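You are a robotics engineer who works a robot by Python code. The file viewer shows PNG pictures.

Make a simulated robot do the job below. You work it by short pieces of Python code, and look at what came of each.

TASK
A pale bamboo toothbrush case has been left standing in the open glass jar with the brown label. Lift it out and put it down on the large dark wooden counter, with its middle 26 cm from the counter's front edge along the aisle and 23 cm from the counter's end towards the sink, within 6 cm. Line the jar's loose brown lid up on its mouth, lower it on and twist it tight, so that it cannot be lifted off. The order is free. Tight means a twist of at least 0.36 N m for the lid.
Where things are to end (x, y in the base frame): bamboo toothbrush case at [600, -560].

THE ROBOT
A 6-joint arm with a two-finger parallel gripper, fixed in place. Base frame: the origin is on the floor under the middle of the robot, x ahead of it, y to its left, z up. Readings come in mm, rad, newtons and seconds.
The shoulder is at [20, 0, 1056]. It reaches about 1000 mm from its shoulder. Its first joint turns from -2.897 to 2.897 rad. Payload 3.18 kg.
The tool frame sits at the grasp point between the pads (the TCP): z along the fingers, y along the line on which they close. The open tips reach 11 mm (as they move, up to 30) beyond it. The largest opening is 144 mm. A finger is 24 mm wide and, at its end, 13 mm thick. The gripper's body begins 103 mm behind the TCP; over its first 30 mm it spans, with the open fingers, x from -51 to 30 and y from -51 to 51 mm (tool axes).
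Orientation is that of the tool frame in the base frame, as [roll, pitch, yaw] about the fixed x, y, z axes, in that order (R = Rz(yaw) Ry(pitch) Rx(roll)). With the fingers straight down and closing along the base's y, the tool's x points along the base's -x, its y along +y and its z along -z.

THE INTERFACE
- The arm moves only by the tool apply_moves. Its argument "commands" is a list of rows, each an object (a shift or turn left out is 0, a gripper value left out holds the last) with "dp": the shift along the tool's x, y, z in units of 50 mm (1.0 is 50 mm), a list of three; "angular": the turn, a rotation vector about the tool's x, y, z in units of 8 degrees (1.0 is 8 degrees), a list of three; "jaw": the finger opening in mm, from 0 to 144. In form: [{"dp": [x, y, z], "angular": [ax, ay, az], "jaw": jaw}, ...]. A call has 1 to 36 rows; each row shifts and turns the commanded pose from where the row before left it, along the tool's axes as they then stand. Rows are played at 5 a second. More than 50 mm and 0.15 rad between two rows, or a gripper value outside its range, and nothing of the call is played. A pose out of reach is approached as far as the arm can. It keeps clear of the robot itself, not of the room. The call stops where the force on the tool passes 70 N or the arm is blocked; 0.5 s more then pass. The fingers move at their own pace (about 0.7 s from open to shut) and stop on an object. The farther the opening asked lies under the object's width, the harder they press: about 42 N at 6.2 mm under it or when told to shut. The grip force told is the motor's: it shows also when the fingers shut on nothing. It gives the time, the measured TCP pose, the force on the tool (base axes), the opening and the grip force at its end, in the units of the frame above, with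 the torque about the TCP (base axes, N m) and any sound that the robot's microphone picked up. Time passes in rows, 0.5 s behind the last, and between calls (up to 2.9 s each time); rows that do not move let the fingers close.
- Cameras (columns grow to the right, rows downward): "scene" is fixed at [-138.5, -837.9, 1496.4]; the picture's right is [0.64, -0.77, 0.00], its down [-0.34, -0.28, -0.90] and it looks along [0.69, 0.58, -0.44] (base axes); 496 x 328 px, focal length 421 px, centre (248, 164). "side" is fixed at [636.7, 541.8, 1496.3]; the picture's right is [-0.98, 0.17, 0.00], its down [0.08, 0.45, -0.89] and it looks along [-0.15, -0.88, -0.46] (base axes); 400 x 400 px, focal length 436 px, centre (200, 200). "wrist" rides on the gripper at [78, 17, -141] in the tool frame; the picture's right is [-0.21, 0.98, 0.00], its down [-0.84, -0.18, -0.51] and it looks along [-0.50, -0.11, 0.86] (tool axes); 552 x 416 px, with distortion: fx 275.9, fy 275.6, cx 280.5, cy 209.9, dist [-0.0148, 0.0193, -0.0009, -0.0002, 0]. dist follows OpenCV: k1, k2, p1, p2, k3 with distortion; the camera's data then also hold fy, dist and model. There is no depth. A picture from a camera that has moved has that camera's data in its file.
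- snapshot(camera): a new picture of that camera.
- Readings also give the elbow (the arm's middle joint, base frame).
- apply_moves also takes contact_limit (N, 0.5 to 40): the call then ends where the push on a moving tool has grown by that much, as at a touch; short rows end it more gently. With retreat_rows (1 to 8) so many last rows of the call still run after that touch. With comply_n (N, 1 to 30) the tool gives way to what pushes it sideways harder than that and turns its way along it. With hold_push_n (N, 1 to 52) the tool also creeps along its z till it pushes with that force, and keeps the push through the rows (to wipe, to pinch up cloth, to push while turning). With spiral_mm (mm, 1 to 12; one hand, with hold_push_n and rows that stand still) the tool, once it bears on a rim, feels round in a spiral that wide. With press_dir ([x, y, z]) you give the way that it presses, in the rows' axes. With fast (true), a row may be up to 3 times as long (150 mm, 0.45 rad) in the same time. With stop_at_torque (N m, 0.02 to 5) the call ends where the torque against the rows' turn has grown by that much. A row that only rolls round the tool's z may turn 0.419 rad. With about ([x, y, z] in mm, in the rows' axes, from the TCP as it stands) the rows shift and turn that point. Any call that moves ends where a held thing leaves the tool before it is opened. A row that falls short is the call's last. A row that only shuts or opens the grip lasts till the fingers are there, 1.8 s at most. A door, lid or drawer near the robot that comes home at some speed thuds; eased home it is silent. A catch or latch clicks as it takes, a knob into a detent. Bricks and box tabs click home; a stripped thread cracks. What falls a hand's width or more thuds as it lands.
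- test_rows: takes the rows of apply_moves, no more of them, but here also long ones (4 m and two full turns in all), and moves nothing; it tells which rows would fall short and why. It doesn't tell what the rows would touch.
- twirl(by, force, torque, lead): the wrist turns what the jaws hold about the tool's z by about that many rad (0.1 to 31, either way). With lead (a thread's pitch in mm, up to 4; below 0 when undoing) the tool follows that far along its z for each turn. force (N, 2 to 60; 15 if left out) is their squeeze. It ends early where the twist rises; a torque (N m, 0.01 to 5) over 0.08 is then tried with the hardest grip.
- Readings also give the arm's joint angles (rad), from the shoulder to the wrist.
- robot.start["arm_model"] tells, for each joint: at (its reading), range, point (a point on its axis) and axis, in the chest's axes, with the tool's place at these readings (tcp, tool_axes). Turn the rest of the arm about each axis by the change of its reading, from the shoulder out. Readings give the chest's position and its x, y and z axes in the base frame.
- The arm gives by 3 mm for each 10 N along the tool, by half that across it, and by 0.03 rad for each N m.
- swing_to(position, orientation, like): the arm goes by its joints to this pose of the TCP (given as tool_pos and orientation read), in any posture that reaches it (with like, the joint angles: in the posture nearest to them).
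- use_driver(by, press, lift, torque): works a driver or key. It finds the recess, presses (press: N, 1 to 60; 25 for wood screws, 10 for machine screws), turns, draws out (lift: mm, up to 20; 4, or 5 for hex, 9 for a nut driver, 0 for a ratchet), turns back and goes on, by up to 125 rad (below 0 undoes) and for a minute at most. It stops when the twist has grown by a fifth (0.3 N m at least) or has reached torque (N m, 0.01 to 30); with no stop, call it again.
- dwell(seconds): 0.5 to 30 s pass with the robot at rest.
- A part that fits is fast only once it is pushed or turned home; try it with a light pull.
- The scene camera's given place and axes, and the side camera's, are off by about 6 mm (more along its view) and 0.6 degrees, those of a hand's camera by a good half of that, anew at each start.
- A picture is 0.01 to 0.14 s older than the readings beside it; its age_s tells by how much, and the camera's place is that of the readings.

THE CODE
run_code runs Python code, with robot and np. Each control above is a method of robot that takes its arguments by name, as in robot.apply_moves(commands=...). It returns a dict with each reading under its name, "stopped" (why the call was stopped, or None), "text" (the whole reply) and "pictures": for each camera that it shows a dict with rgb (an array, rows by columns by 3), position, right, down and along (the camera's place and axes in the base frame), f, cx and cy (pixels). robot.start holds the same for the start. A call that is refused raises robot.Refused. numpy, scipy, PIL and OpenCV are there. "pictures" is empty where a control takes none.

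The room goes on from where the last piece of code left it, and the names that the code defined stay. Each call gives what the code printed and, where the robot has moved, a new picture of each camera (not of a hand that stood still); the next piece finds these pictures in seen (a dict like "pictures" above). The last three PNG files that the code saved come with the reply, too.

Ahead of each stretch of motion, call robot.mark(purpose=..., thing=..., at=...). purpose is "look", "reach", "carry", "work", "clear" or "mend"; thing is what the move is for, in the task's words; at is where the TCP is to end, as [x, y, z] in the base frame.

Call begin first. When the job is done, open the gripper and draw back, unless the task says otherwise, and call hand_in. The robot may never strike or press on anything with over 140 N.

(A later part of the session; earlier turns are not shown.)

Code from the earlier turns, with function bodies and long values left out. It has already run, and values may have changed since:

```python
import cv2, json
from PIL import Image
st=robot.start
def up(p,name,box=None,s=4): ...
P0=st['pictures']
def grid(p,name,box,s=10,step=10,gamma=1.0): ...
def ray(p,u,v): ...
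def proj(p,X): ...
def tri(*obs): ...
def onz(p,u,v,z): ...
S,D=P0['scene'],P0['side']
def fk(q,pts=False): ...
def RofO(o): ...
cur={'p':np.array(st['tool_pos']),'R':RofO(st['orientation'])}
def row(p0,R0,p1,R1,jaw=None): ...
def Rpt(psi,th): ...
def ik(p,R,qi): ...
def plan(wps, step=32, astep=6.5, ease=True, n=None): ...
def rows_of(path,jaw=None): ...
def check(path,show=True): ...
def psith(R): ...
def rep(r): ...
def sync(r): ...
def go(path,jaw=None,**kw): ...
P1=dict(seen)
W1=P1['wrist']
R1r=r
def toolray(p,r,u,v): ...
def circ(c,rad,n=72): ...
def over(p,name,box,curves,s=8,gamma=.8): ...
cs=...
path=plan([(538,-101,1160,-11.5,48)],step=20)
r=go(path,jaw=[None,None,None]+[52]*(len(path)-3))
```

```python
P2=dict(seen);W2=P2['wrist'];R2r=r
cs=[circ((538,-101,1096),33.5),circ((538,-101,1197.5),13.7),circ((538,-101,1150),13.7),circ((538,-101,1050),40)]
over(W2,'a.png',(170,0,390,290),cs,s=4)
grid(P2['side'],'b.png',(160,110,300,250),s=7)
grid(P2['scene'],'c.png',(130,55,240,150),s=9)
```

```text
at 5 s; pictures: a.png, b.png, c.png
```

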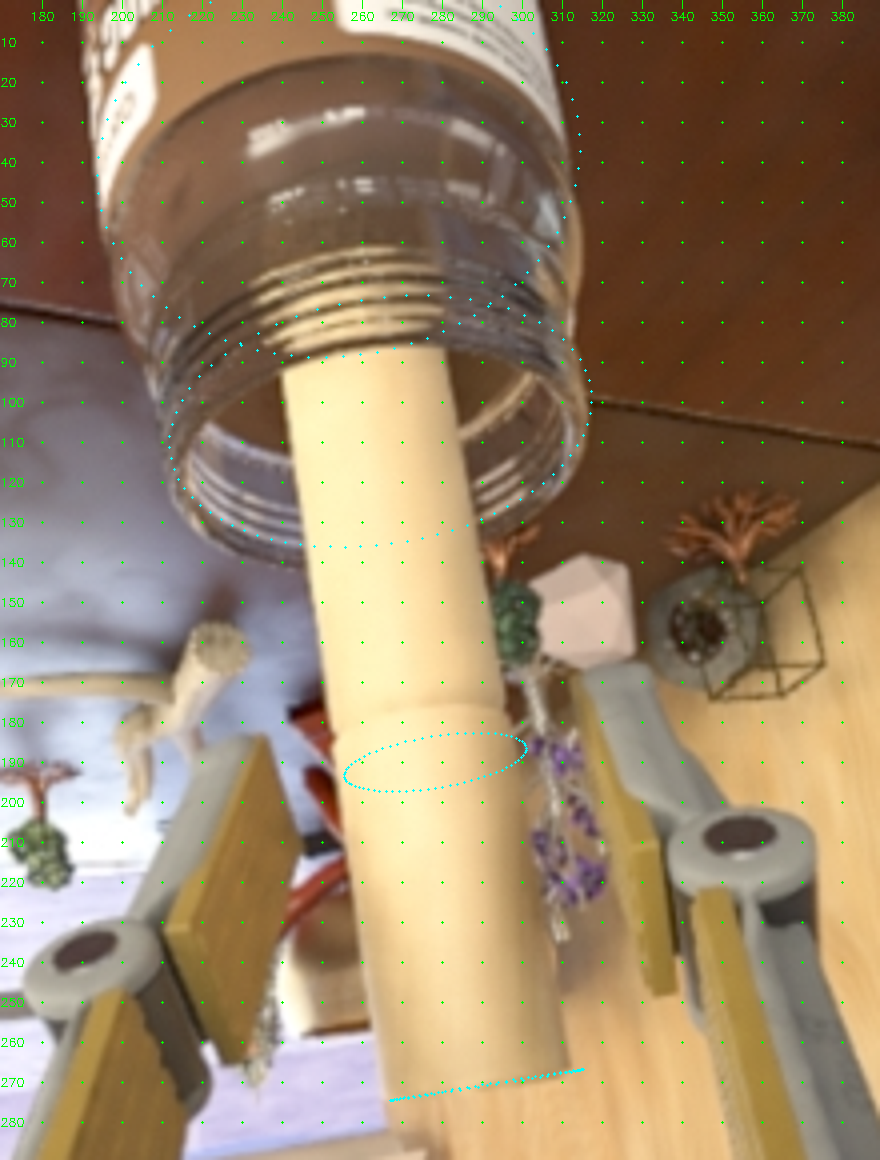

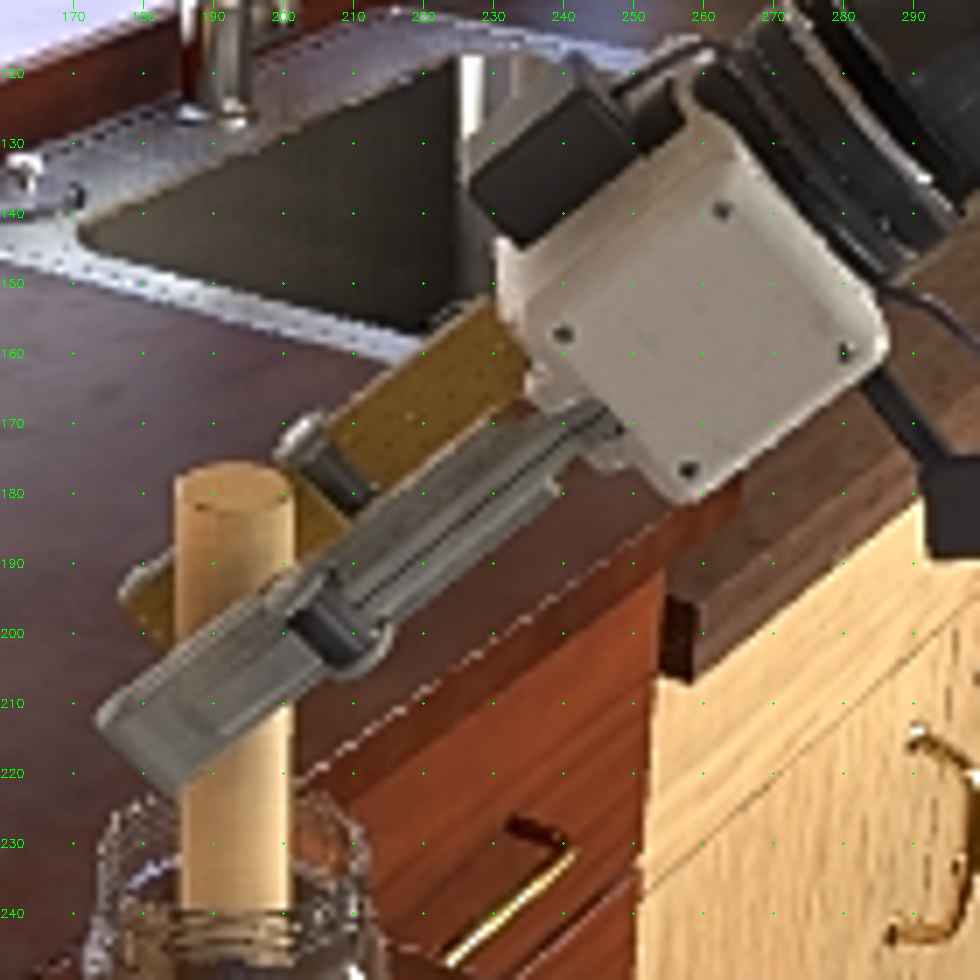

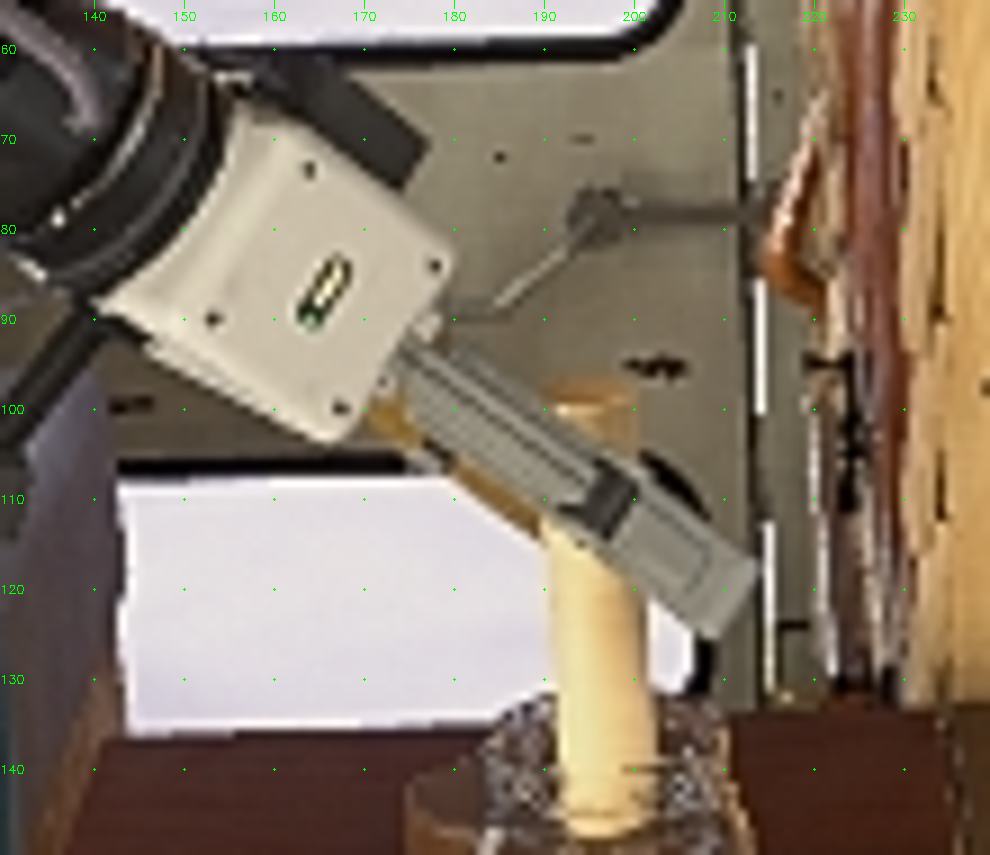

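```python
r=robot.apply_moves(commands=[{'jaw':21},{'jaw':21}]);rep(r)
```

```text
t 6.4 stop None pos [536.9, -101.2, 1161.1] psi/th/roll [-11.63  47.9    0.14] F [0.2, 0.2, -0.5] T [-0.03, 0.05, 0.01] w 26.4 g 24.7 q [0.187, -0.072, 0.0, 2.096, -0.035, 0.283, 0.045]
at 6 s; pictures: scene, wrist, side
```

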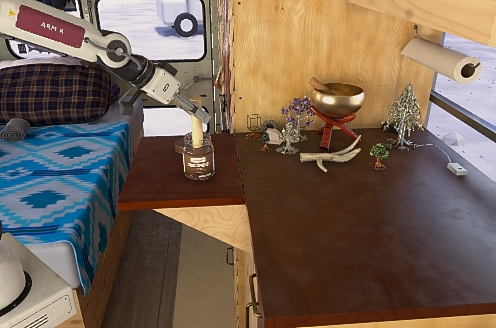

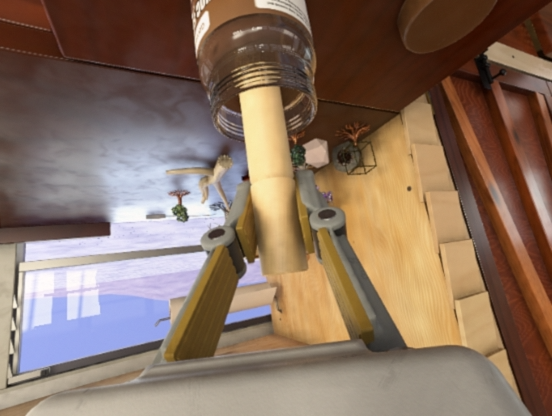

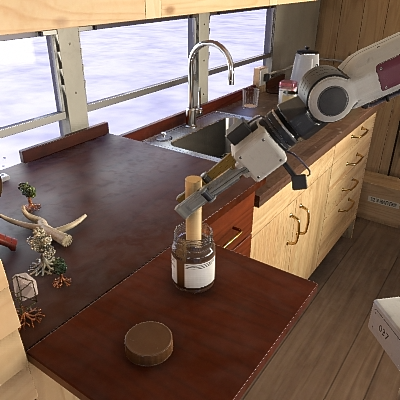

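```python
P3=dict(seen);R3r=r
robot.mark(purpose='carry',thing='bamboo toothbrush case',at=[600,-560,1155])
path=plan([(538,-101,1280,-11.5,48),(546,-150,1302,-16,48),(585,-400,1255,-35,48),(600,-560,1176,-44,48)],step=30)
check(path)
r=go(path)
```

```text
[ 538. -101. 1174.  -12.   48.] [ 0.19 -0.08  0.    2.06 -0.03  0.32  0.04] 0.5 0.0
[ 538. -101. 1202.  -12.   48.] [ 0.19 -0.1   0.    2.   -0.03  0.41  0.03] 0.55 0.0
[ 538. -101. 1233.  -12.   48.] [ 0.19 -0.11  0.    1.91 -0.02  0.5   0.03] 0.46 0.0
[ 538. -101. 1259.  -12.   48.] [ 0.19 -0.12  0.    1.84 -0.02  0.58  0.02] 0.38 0.0
[ 538. -101. 1279.  -12.   48.] [ 0.19 -0.12  0.    1.78 -0.02  0.64  0.02] 0.32 0.0
[ 541. -119. 1295.  -13.   48.] [ 0.22 -0.1   0.    1.72 -0.01  0.68  0.02] 0.28 0.0
[ 546. -151. 1302.  -16.   48.] [ 0.28 -0.06  0.    1.66 -0.    0.71  0.  ] 0.25 0.0
[ 551. -178. 1301.  -18.   48.] [ 0.33 -0.03  0.    1.63  0.    0.7  -0.01] 0.25 0.0
[ 555. -206. 1298.  -21.   48.] [ 0.37  0.    0.    1.6   0.01  0.7  -0.01] 0.26 0.0
[ 560. -235. 1295.  -23.   48.] [ 0.41  0.04  0.    1.57  0.01  0.69 -0.02] 0.27 0.0
[ 565. -263. 1289.  -25.   48.] [ 0.45  0.08  0.    1.54  0.02  0.69 -0.02] 0.27 0.0
[ 570. -292. 1283.  -27.   48.] [ 0.49  0.12  0.    1.5   0.02  0.68 -0.02] 0.28 0.0
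[ 574. -320. 1277.  -30.   48.] [ 0.53  0.17  0.    1.46  0.01  0.67 -0.02] 0.29 0.0
[ 578. -348. 1269.  -32.   48.] [ 0.56  0.22  0.    1.42  0.01  0.67 -0.02] 0.29 0.0
[ 582. -376. 1262.  -33.   48.] [ 0.59  0.27  0.    1.38  0.01  0.66 -0.01] 0.3 0.0
[ 585. -403. 1254.  -35.   48.] [ 0.62  0.32  0.    1.33  0.01  0.66 -0.01] 0.3 0.0
[ 588. -430. 1245.  -37.   48.] [ 0.65  0.37  0.    1.28  0.01  0.66 -0.01] 0.3 0.0
[ 591. -456. 1234.  -38.   48.] [ 0.67  0.42  0.    1.23  0.    0.66 -0.01] 0.3 0.0
[ 594. -482. 1222.  -40.   48.] [ 0.7   0.47  0.    1.18  0.    0.65 -0.  ] 0.31 0.0
[ 596. -507. 1208.  -41.   48.] [ 0.72  0.53  0.    1.13  0.    0.65 -0.  ] 0.31 0.0
[ 598. -533. 1193.  -43.   48.] [ 0.74  0.59  0.    1.07 -0.    0.65  0.  ] 0.31 0.0
[ 599. -551. 1181.  -44.   48.] [ 0.76  0.63  0.    1.02 -0.    0.65  0.  ] 0.31 0.0
[ 600. -560. 1176.  -44.   48.] [ 0.77  0.66  0.    1.   -0.    0.65  0.  ] 0.31 0.0
t 11.6 stop None pos [597.1, -561.9, 1176.6] psi/th/roll [-44.13  48.07   0.18] F [0.5, -0.1, -0.7] T [0.03, 0.07, 0.01] w 26.4 g 24.7 q [0.771, 0.651, 0.0, 1.009, 0.007, 0.641, -0.005]
at 12 s; pictures: scene, wrist, side
```

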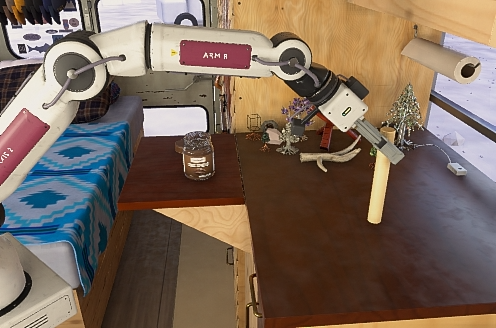

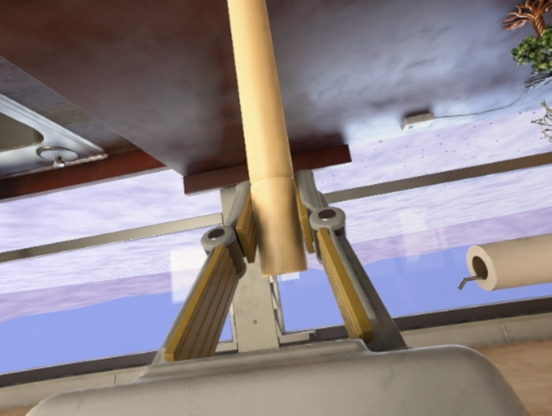

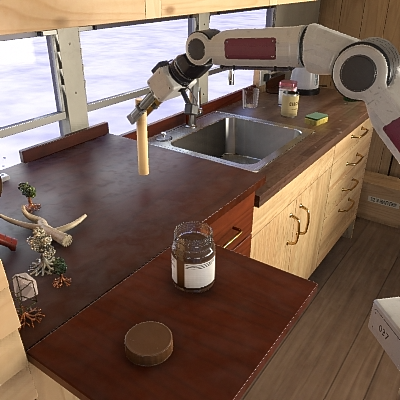

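```python
P4=dict(seen);R4r=r
grid(P4['scene'],'a.png',(350,115,420,235),s=8)
grid(P4['side'],'b.png',(115,90,175,185),s=10)
over(P4['scene'],'a.png',(350,115,420,235),[circ((595,-568,z),13.5,24) for z in (1008,1060,1110,1160,1210)],s=8)
over(P4['side'],'b.png',(115,90,175,185),[circ((595,-568,z),13.5,24) for z in (1008,1060,1110,1160,1210)],s=10)
```

```text
at 12 s; pictures: a.png, b.png
```

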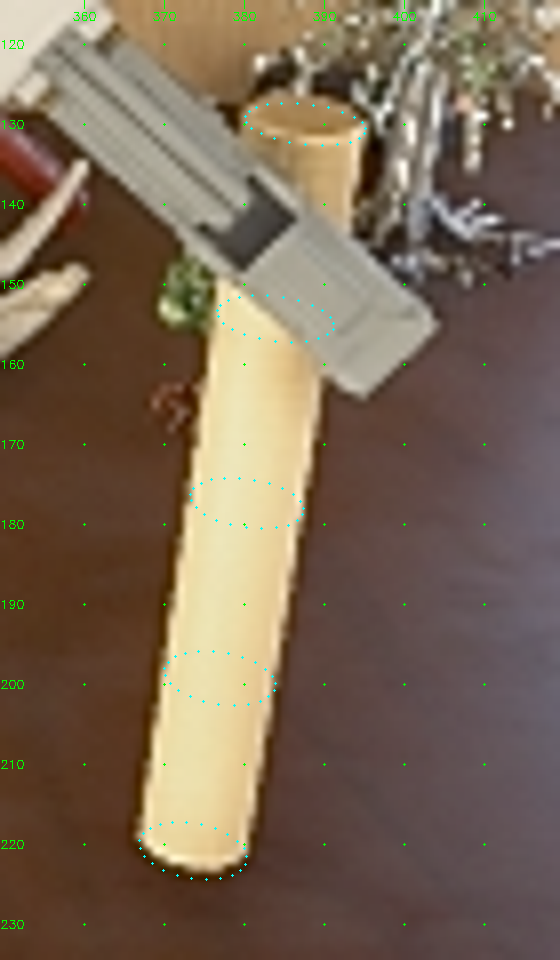

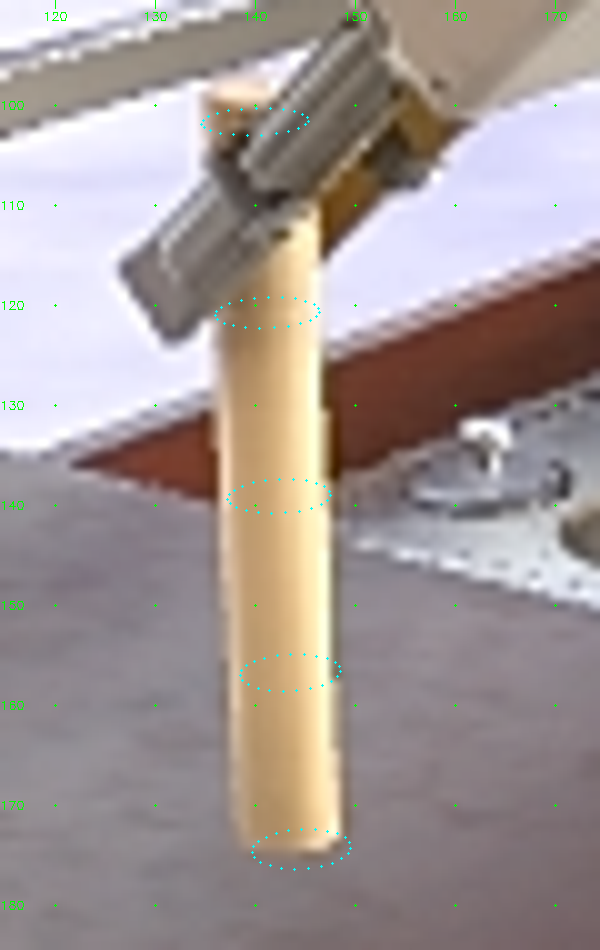

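```python
sync(r)
w=cur['w'];zs=np.cumsum([4,4,4]+[1.5]*14)
path=[[w[0],w[1],w[2]-z,w[3],48] for z in zs]
r=go(path,contact_limit=3)
```

```text
t 14.5 stop stopped in row 12: the force on the tool changed by as much as was asked; the commanded pose now lies on the row's line, as far along as the tool got pos [598.8, -559.1, 1155.9] psi/th/roll [-44.12  48.13  -0.33] F [-0.2, -0.1, 0.1] T [-0.03, -0.02, 0.0] w 26.4 g 24.7 q [0.766, 0.651, 0.0, 1.068, -0.012, 0.581, 0.009]
clock: 14.5
tool_pos: [598.8, -559.1, 1155.9]
orientation: [-3.133, 0.84, 2.378]
wrist_force: [-0.2, -0.1, 0.1]
ft_torque: [-0.03, -0.02, 0.0]
width: 26.4
gripper_force: 24.7
joint angles: [0.766, 0.651, 0.0, 1.068, -0.012, 0.581, 0.009]
elbow: [212.9, -183.7, 1345.9]
joints allow a turn about the tool's z of: [2.967, -2.967]
chest position: [-0.3, -0.2, 1055.7]
chest axes: [[1.0, 0.0, 0.0], [0.0, 1.0, 0.0], [0.0, 0.0, 1.0]]
stopped in row 12: the force on the tool changed by as much as was asked; the commanded pose now lies on the row's line, as far along as the tool got
at 14 s; pictures: scene, wrist, side
```

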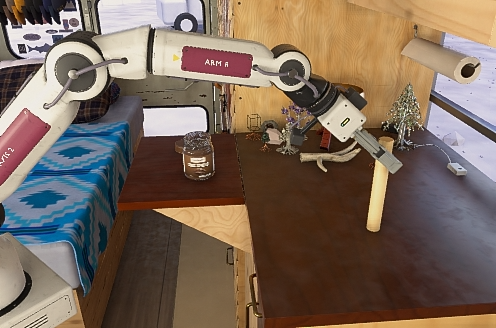

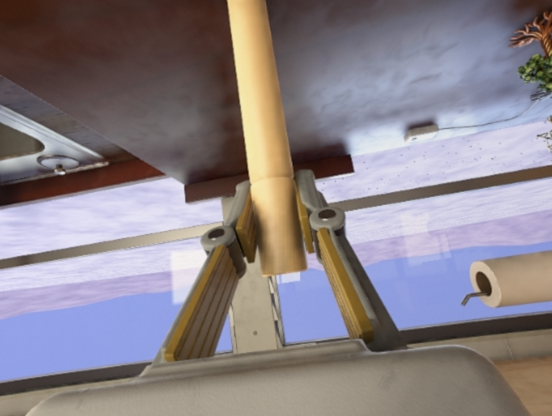

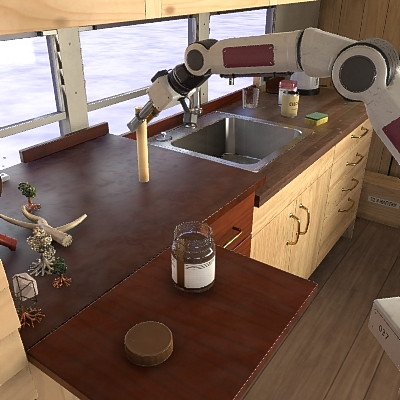

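```python
P5=dict(seen);R5r=r
robot.mark(purpose='clear',thing='bamboo toothbrush case',at=[545,-507,1185])
r=robot.apply_moves(commands=[{'jaw':26},{'jaw':30},{'jaw':38},{'jaw':70}]);rep(r)
```

```text
t 16.1 stop None pos [598.8, -559.1, 1155.8] psi/th/roll [-44.23  48.13  -0.33] F [-0.2, -0.1, 1.6] T [-0.02, 0.0, 0.02] w 70.1 g 0.0 q [0.766, 0.651, 0.0, 1.07, -0.012, 0.581, 0.009]
at 16 s; pictures: scene, wrist, side
```

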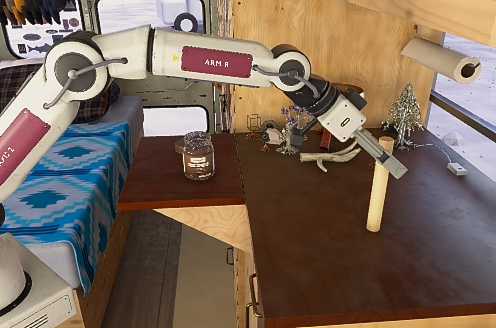

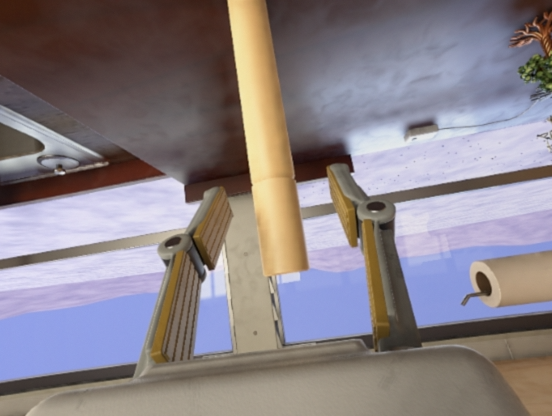

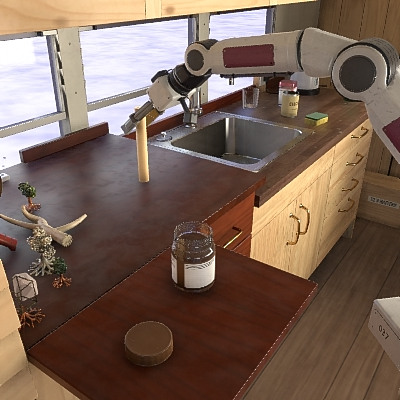

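```python
P6=dict(seen);R6r=r;sync(r)
path=plan([(548,-510,1183,-44,47),(535,-330,1200,-32,43),(570,-110,1175,-12,38),(600,20,1120,2,34),(613,44,1062,5,33)],step=34)
check(path)
print(len(path))
robot.mark(purpose='reach',thing="jar's brown lid",at=[631,46,1014])
r=go(path,jaw=[None]*5+[96]*(len(path)-5))
```

```text
[ 589. -553. 1161.  -44.   48.] [ 0.77  0.61  0.    1.12 -0.    0.57  0.  ] 0.39 0.0
[ 568. -538. 1171.  -44.   48.] [ 0.78  0.54  0.    1.22  0.01  0.56 -0.01] 0.4 0.0
[ 550. -516. 1182.  -44.   47.] [ 0.77  0.45  0.    1.32  0.01  0.55 -0.01] 0.41 0.0
[ 545. -489. 1187.  -44.   47.] [ 0.75  0.4   0.    1.39 -0.02  0.55  0.02] 0.41 0.0
[ 541. -459. 1191.  -42.   46.] [ 0.72  0.34  0.    1.46 -0.02  0.55  0.03] 0.41 0.0
[ 538. -426. 1195.  -40.   45.] [ 0.69  0.28  0.    1.52 -0.01  0.55  0.01] 0.41 0.0
[ 536. -391. 1198.  -37.   44.] [ 0.65  0.23  0.    1.58  0.01  0.56 -0.01] 0.4 0.0
[ 535. -356. 1200.  -34.   44.] [ 0.61  0.18  0.    1.64  0.02  0.57 -0.02] 0.39 0.0
[ 535. -324. 1200.  -32.   43.] [ 0.56  0.14  0.    1.68  0.02  0.58 -0.03] 0.38 0.0
[ 537. -291. 1199.  -29.   42.] [ 0.52  0.11  0.    1.72  0.01  0.58 -0.02] 0.38 0.0
[ 541. -259. 1197.  -26.   41.] [ 0.46  0.08  0.    1.75  0.01  0.59 -0.01] 0.37 0.0
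[ 546. -227. 1193.  -23.   41.] [ 0.41  0.07  0.    1.77  0.    0.6  -0.  ] 0.36 0.0
[ 552. -194. 1189.  -20.   40.] [ 0.35  0.06  0.    1.78 -0.01  0.6   0.01] 0.36 0.0
[ 559. -163. 1184.  -17.   39.] [ 0.29  0.06  0.    1.79 -0.01  0.61  0.02] 0.35 0.0
[ 566. -131. 1179.  -14.   39.] [ 0.23  0.06  0.    1.8  -0.02  0.61  0.03] 0.35 0.0
[ 572. -100. 1173.  -11.   38.] [ 0.17  0.07  0.    1.8  -0.02  0.61  0.03] 0.35 0.0
[ 578.  -67. 1165.   -8.   37.] [ 0.11  0.08  0.    1.8  -0.02  0.62  0.03] 0.34 0.0
[ 585.  -34. 1153.   -4.   36.] [ 0.06  0.11  0.    1.8  -0.02  0.61  0.03] 0.35 0.0
[ 592.   -5. 1139.   -1.   35.] [ 0.01  0.14  0.    1.79 -0.01  0.6   0.02] 0.36 0.0
[ 599.   18. 1122.    2.   34.] [-0.03  0.17  0.    1.79 -0.    0.58  0.  ] 0.38 0.0
[ 606.   33. 1098.    4.   33.] [-0.05  0.21  0.    1.81  0.01  0.54 -0.01] 0.42 0.0
[ 611.   41. 1074.    5.   33.] [-0.07  0.25  0.    1.83  0.02  0.48 -0.03] 0.48 0.0
[ 613.   44. 1062.    5.   33.] [-0.07  0.27  0.    1.84  0.02  0.46 -0.03] 0.5 0.0
23
t 21.1 stop None pos [610.9, 41.4, 1064.6] psi/th/roll [ 5.04 33.06  0.12] F [0.4, -0.4, 0.7] T [0.01, -0.04, -0.02] w 96.2 g 0.0 q [-0.063, 0.262, 0.0, 1.845, 0.033, 0.457, -0.049]
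at 21 s; pictures: scene, wrist, side
```

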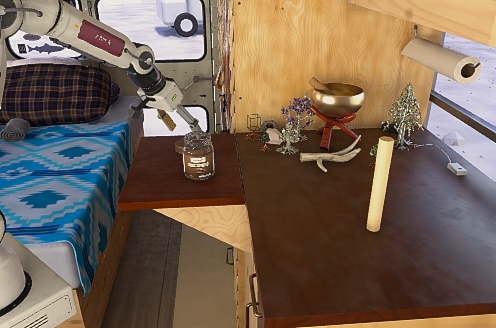

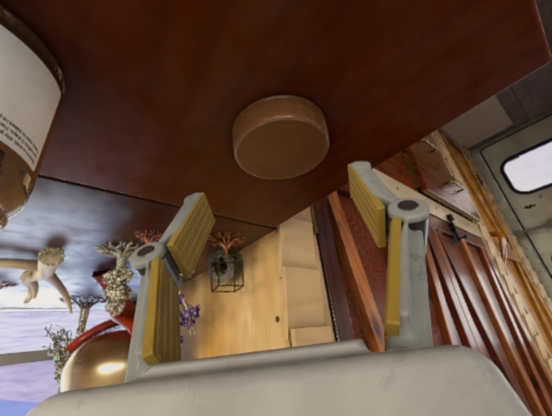

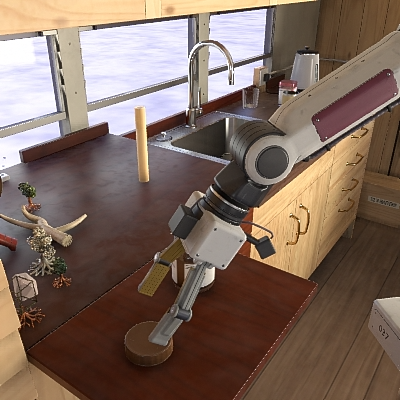

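```python
P7=dict(seen);R7r=r;W7=P7['wrist']
print(W7['position'], np.array(r['tool_pos'])+RofO(r['orientation'])@[78.5,16.5,-140.8])
for W,rr in[(P0['wrist'],st),(W1,R1r),(W2,R2r),(P3['wrist'],R3r),(P4['wrist'],R4r),(P5['wrist'],R5r),(P6['wrist'],R6r),(W7,R7r)]:
    R=RofO(rr['orientation']);print((R.T@(W['position']-rr['tool_pos'])).round(2),(R.T@W['along']).round(4),(R.T@W['right']).round(4))
grid(W7,'a.png',(220,85,340,190),s=9,gamma=.6)
grid(P7['side'],'b.png',(115,195,280,375),s=6)
grid(P6['side'],'c.png',(160,210,230,300),s=12)
```

```text
[ 468.3   45.9 1140.1] [ 467.41669706   45.13983318 1139.81765368]
[  78.73   16.5  -140.71] [-0.4964 -0.1062  0.8616] [-0.2093  0.9779 -0.    ]
[  78.97   17.52 -140.19] [-0.4969 -0.1057  0.8612] [-0.2082  0.9782 -0.0001]
[  79.72   16.69 -140.18] [-0.4973 -0.1073  0.8608] [-0.2065  0.9785  0.0028]
[  78.84   17.73 -140.88] [-0.4955 -0.1055  0.8621] [-0.2083  0.9781 -0.    ]
[  78.06   17.49 -140.56] [-0.4973 -0.1062  0.861 ] [-0.2086  0.978   0.0003]
[  78.3    16.71 -140.39] [-0.4967 -0.1062  0.8613] [-0.2097  0.9778 -0.0003]
[  78.25   16.4  -140.48] [-0.4968 -0.1044  0.8616] [-0.2084  0.978  -0.0018]
[  77.55   17.18 -140.52] [-0.4973 -0.1054  0.8611] [-0.2079  0.9781 -0.0004]
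at 21 s; pictures: a.png, b.png, c.png
```

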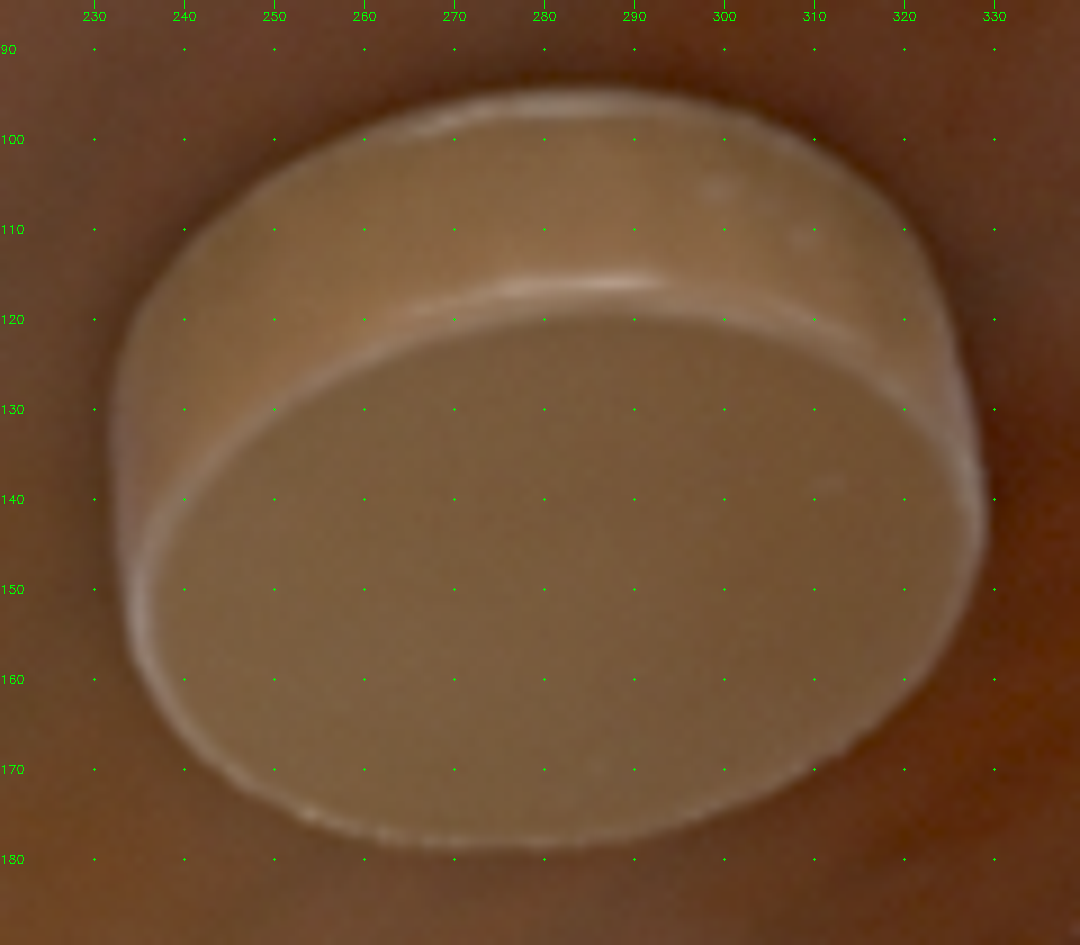

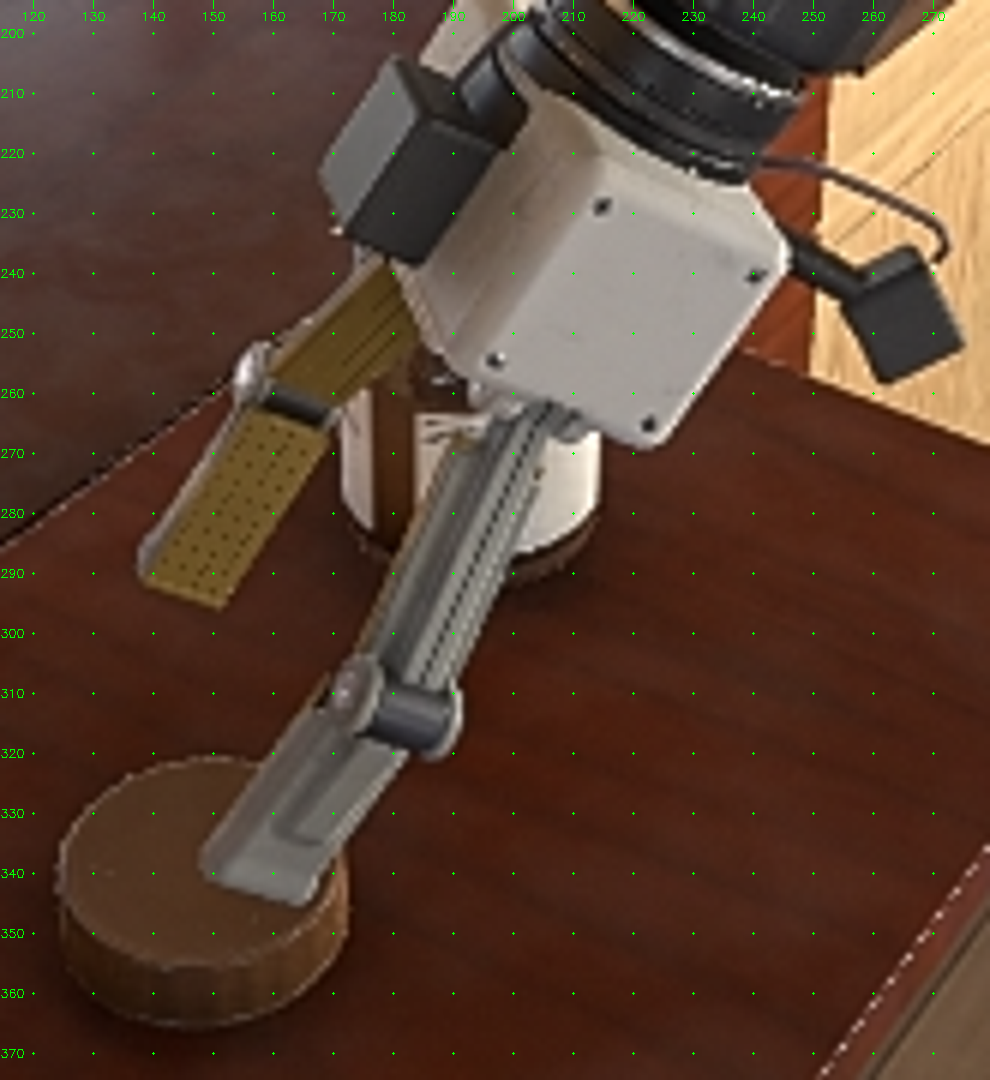

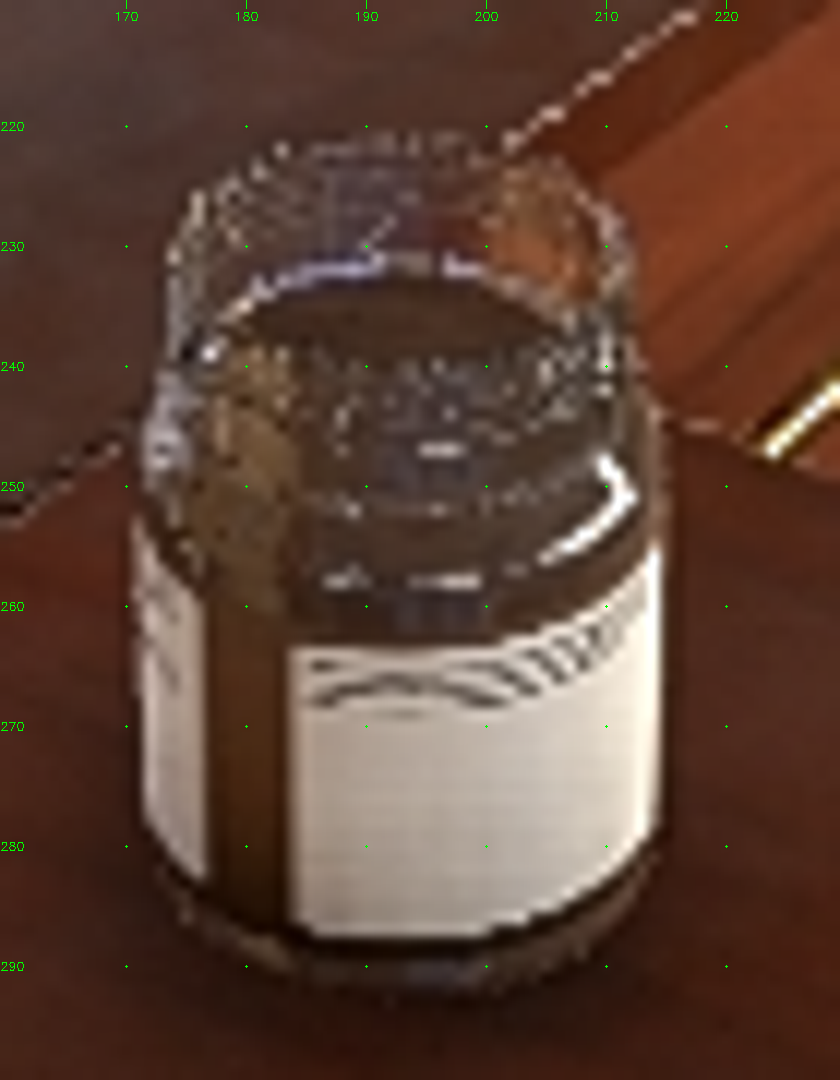

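```python
def multi(items,name):
    ims=[]
    for p,box,s in items:
        grid(p,'/tmp/t.png',box,s);ims.append(np.array(Image.open('/tmp/t.png')))
    H=max(i.shape[0] for i in ims)
    Image.fromarray(np.hstack([np.pad(i,((0,H-i.shape[0]),(0,6),(0,0))) for i in ims])).save(name)
multi([(P6['scene'],(320,80,410,185),7),(P7['scene'],(135,70,215,150),8)],'a.png')
multi([(P7['scene'],(355,130,405,240),8),(P7['side'],(125,100,165,190),9),(P6['scene'],(170,122,225,190),10)],'b.png')
grid(W7,'c.png',(120,150,440,310),s=4,gamma=.7)
```

```text
at 21 s; pictures: t.png, b.png, c.png
```

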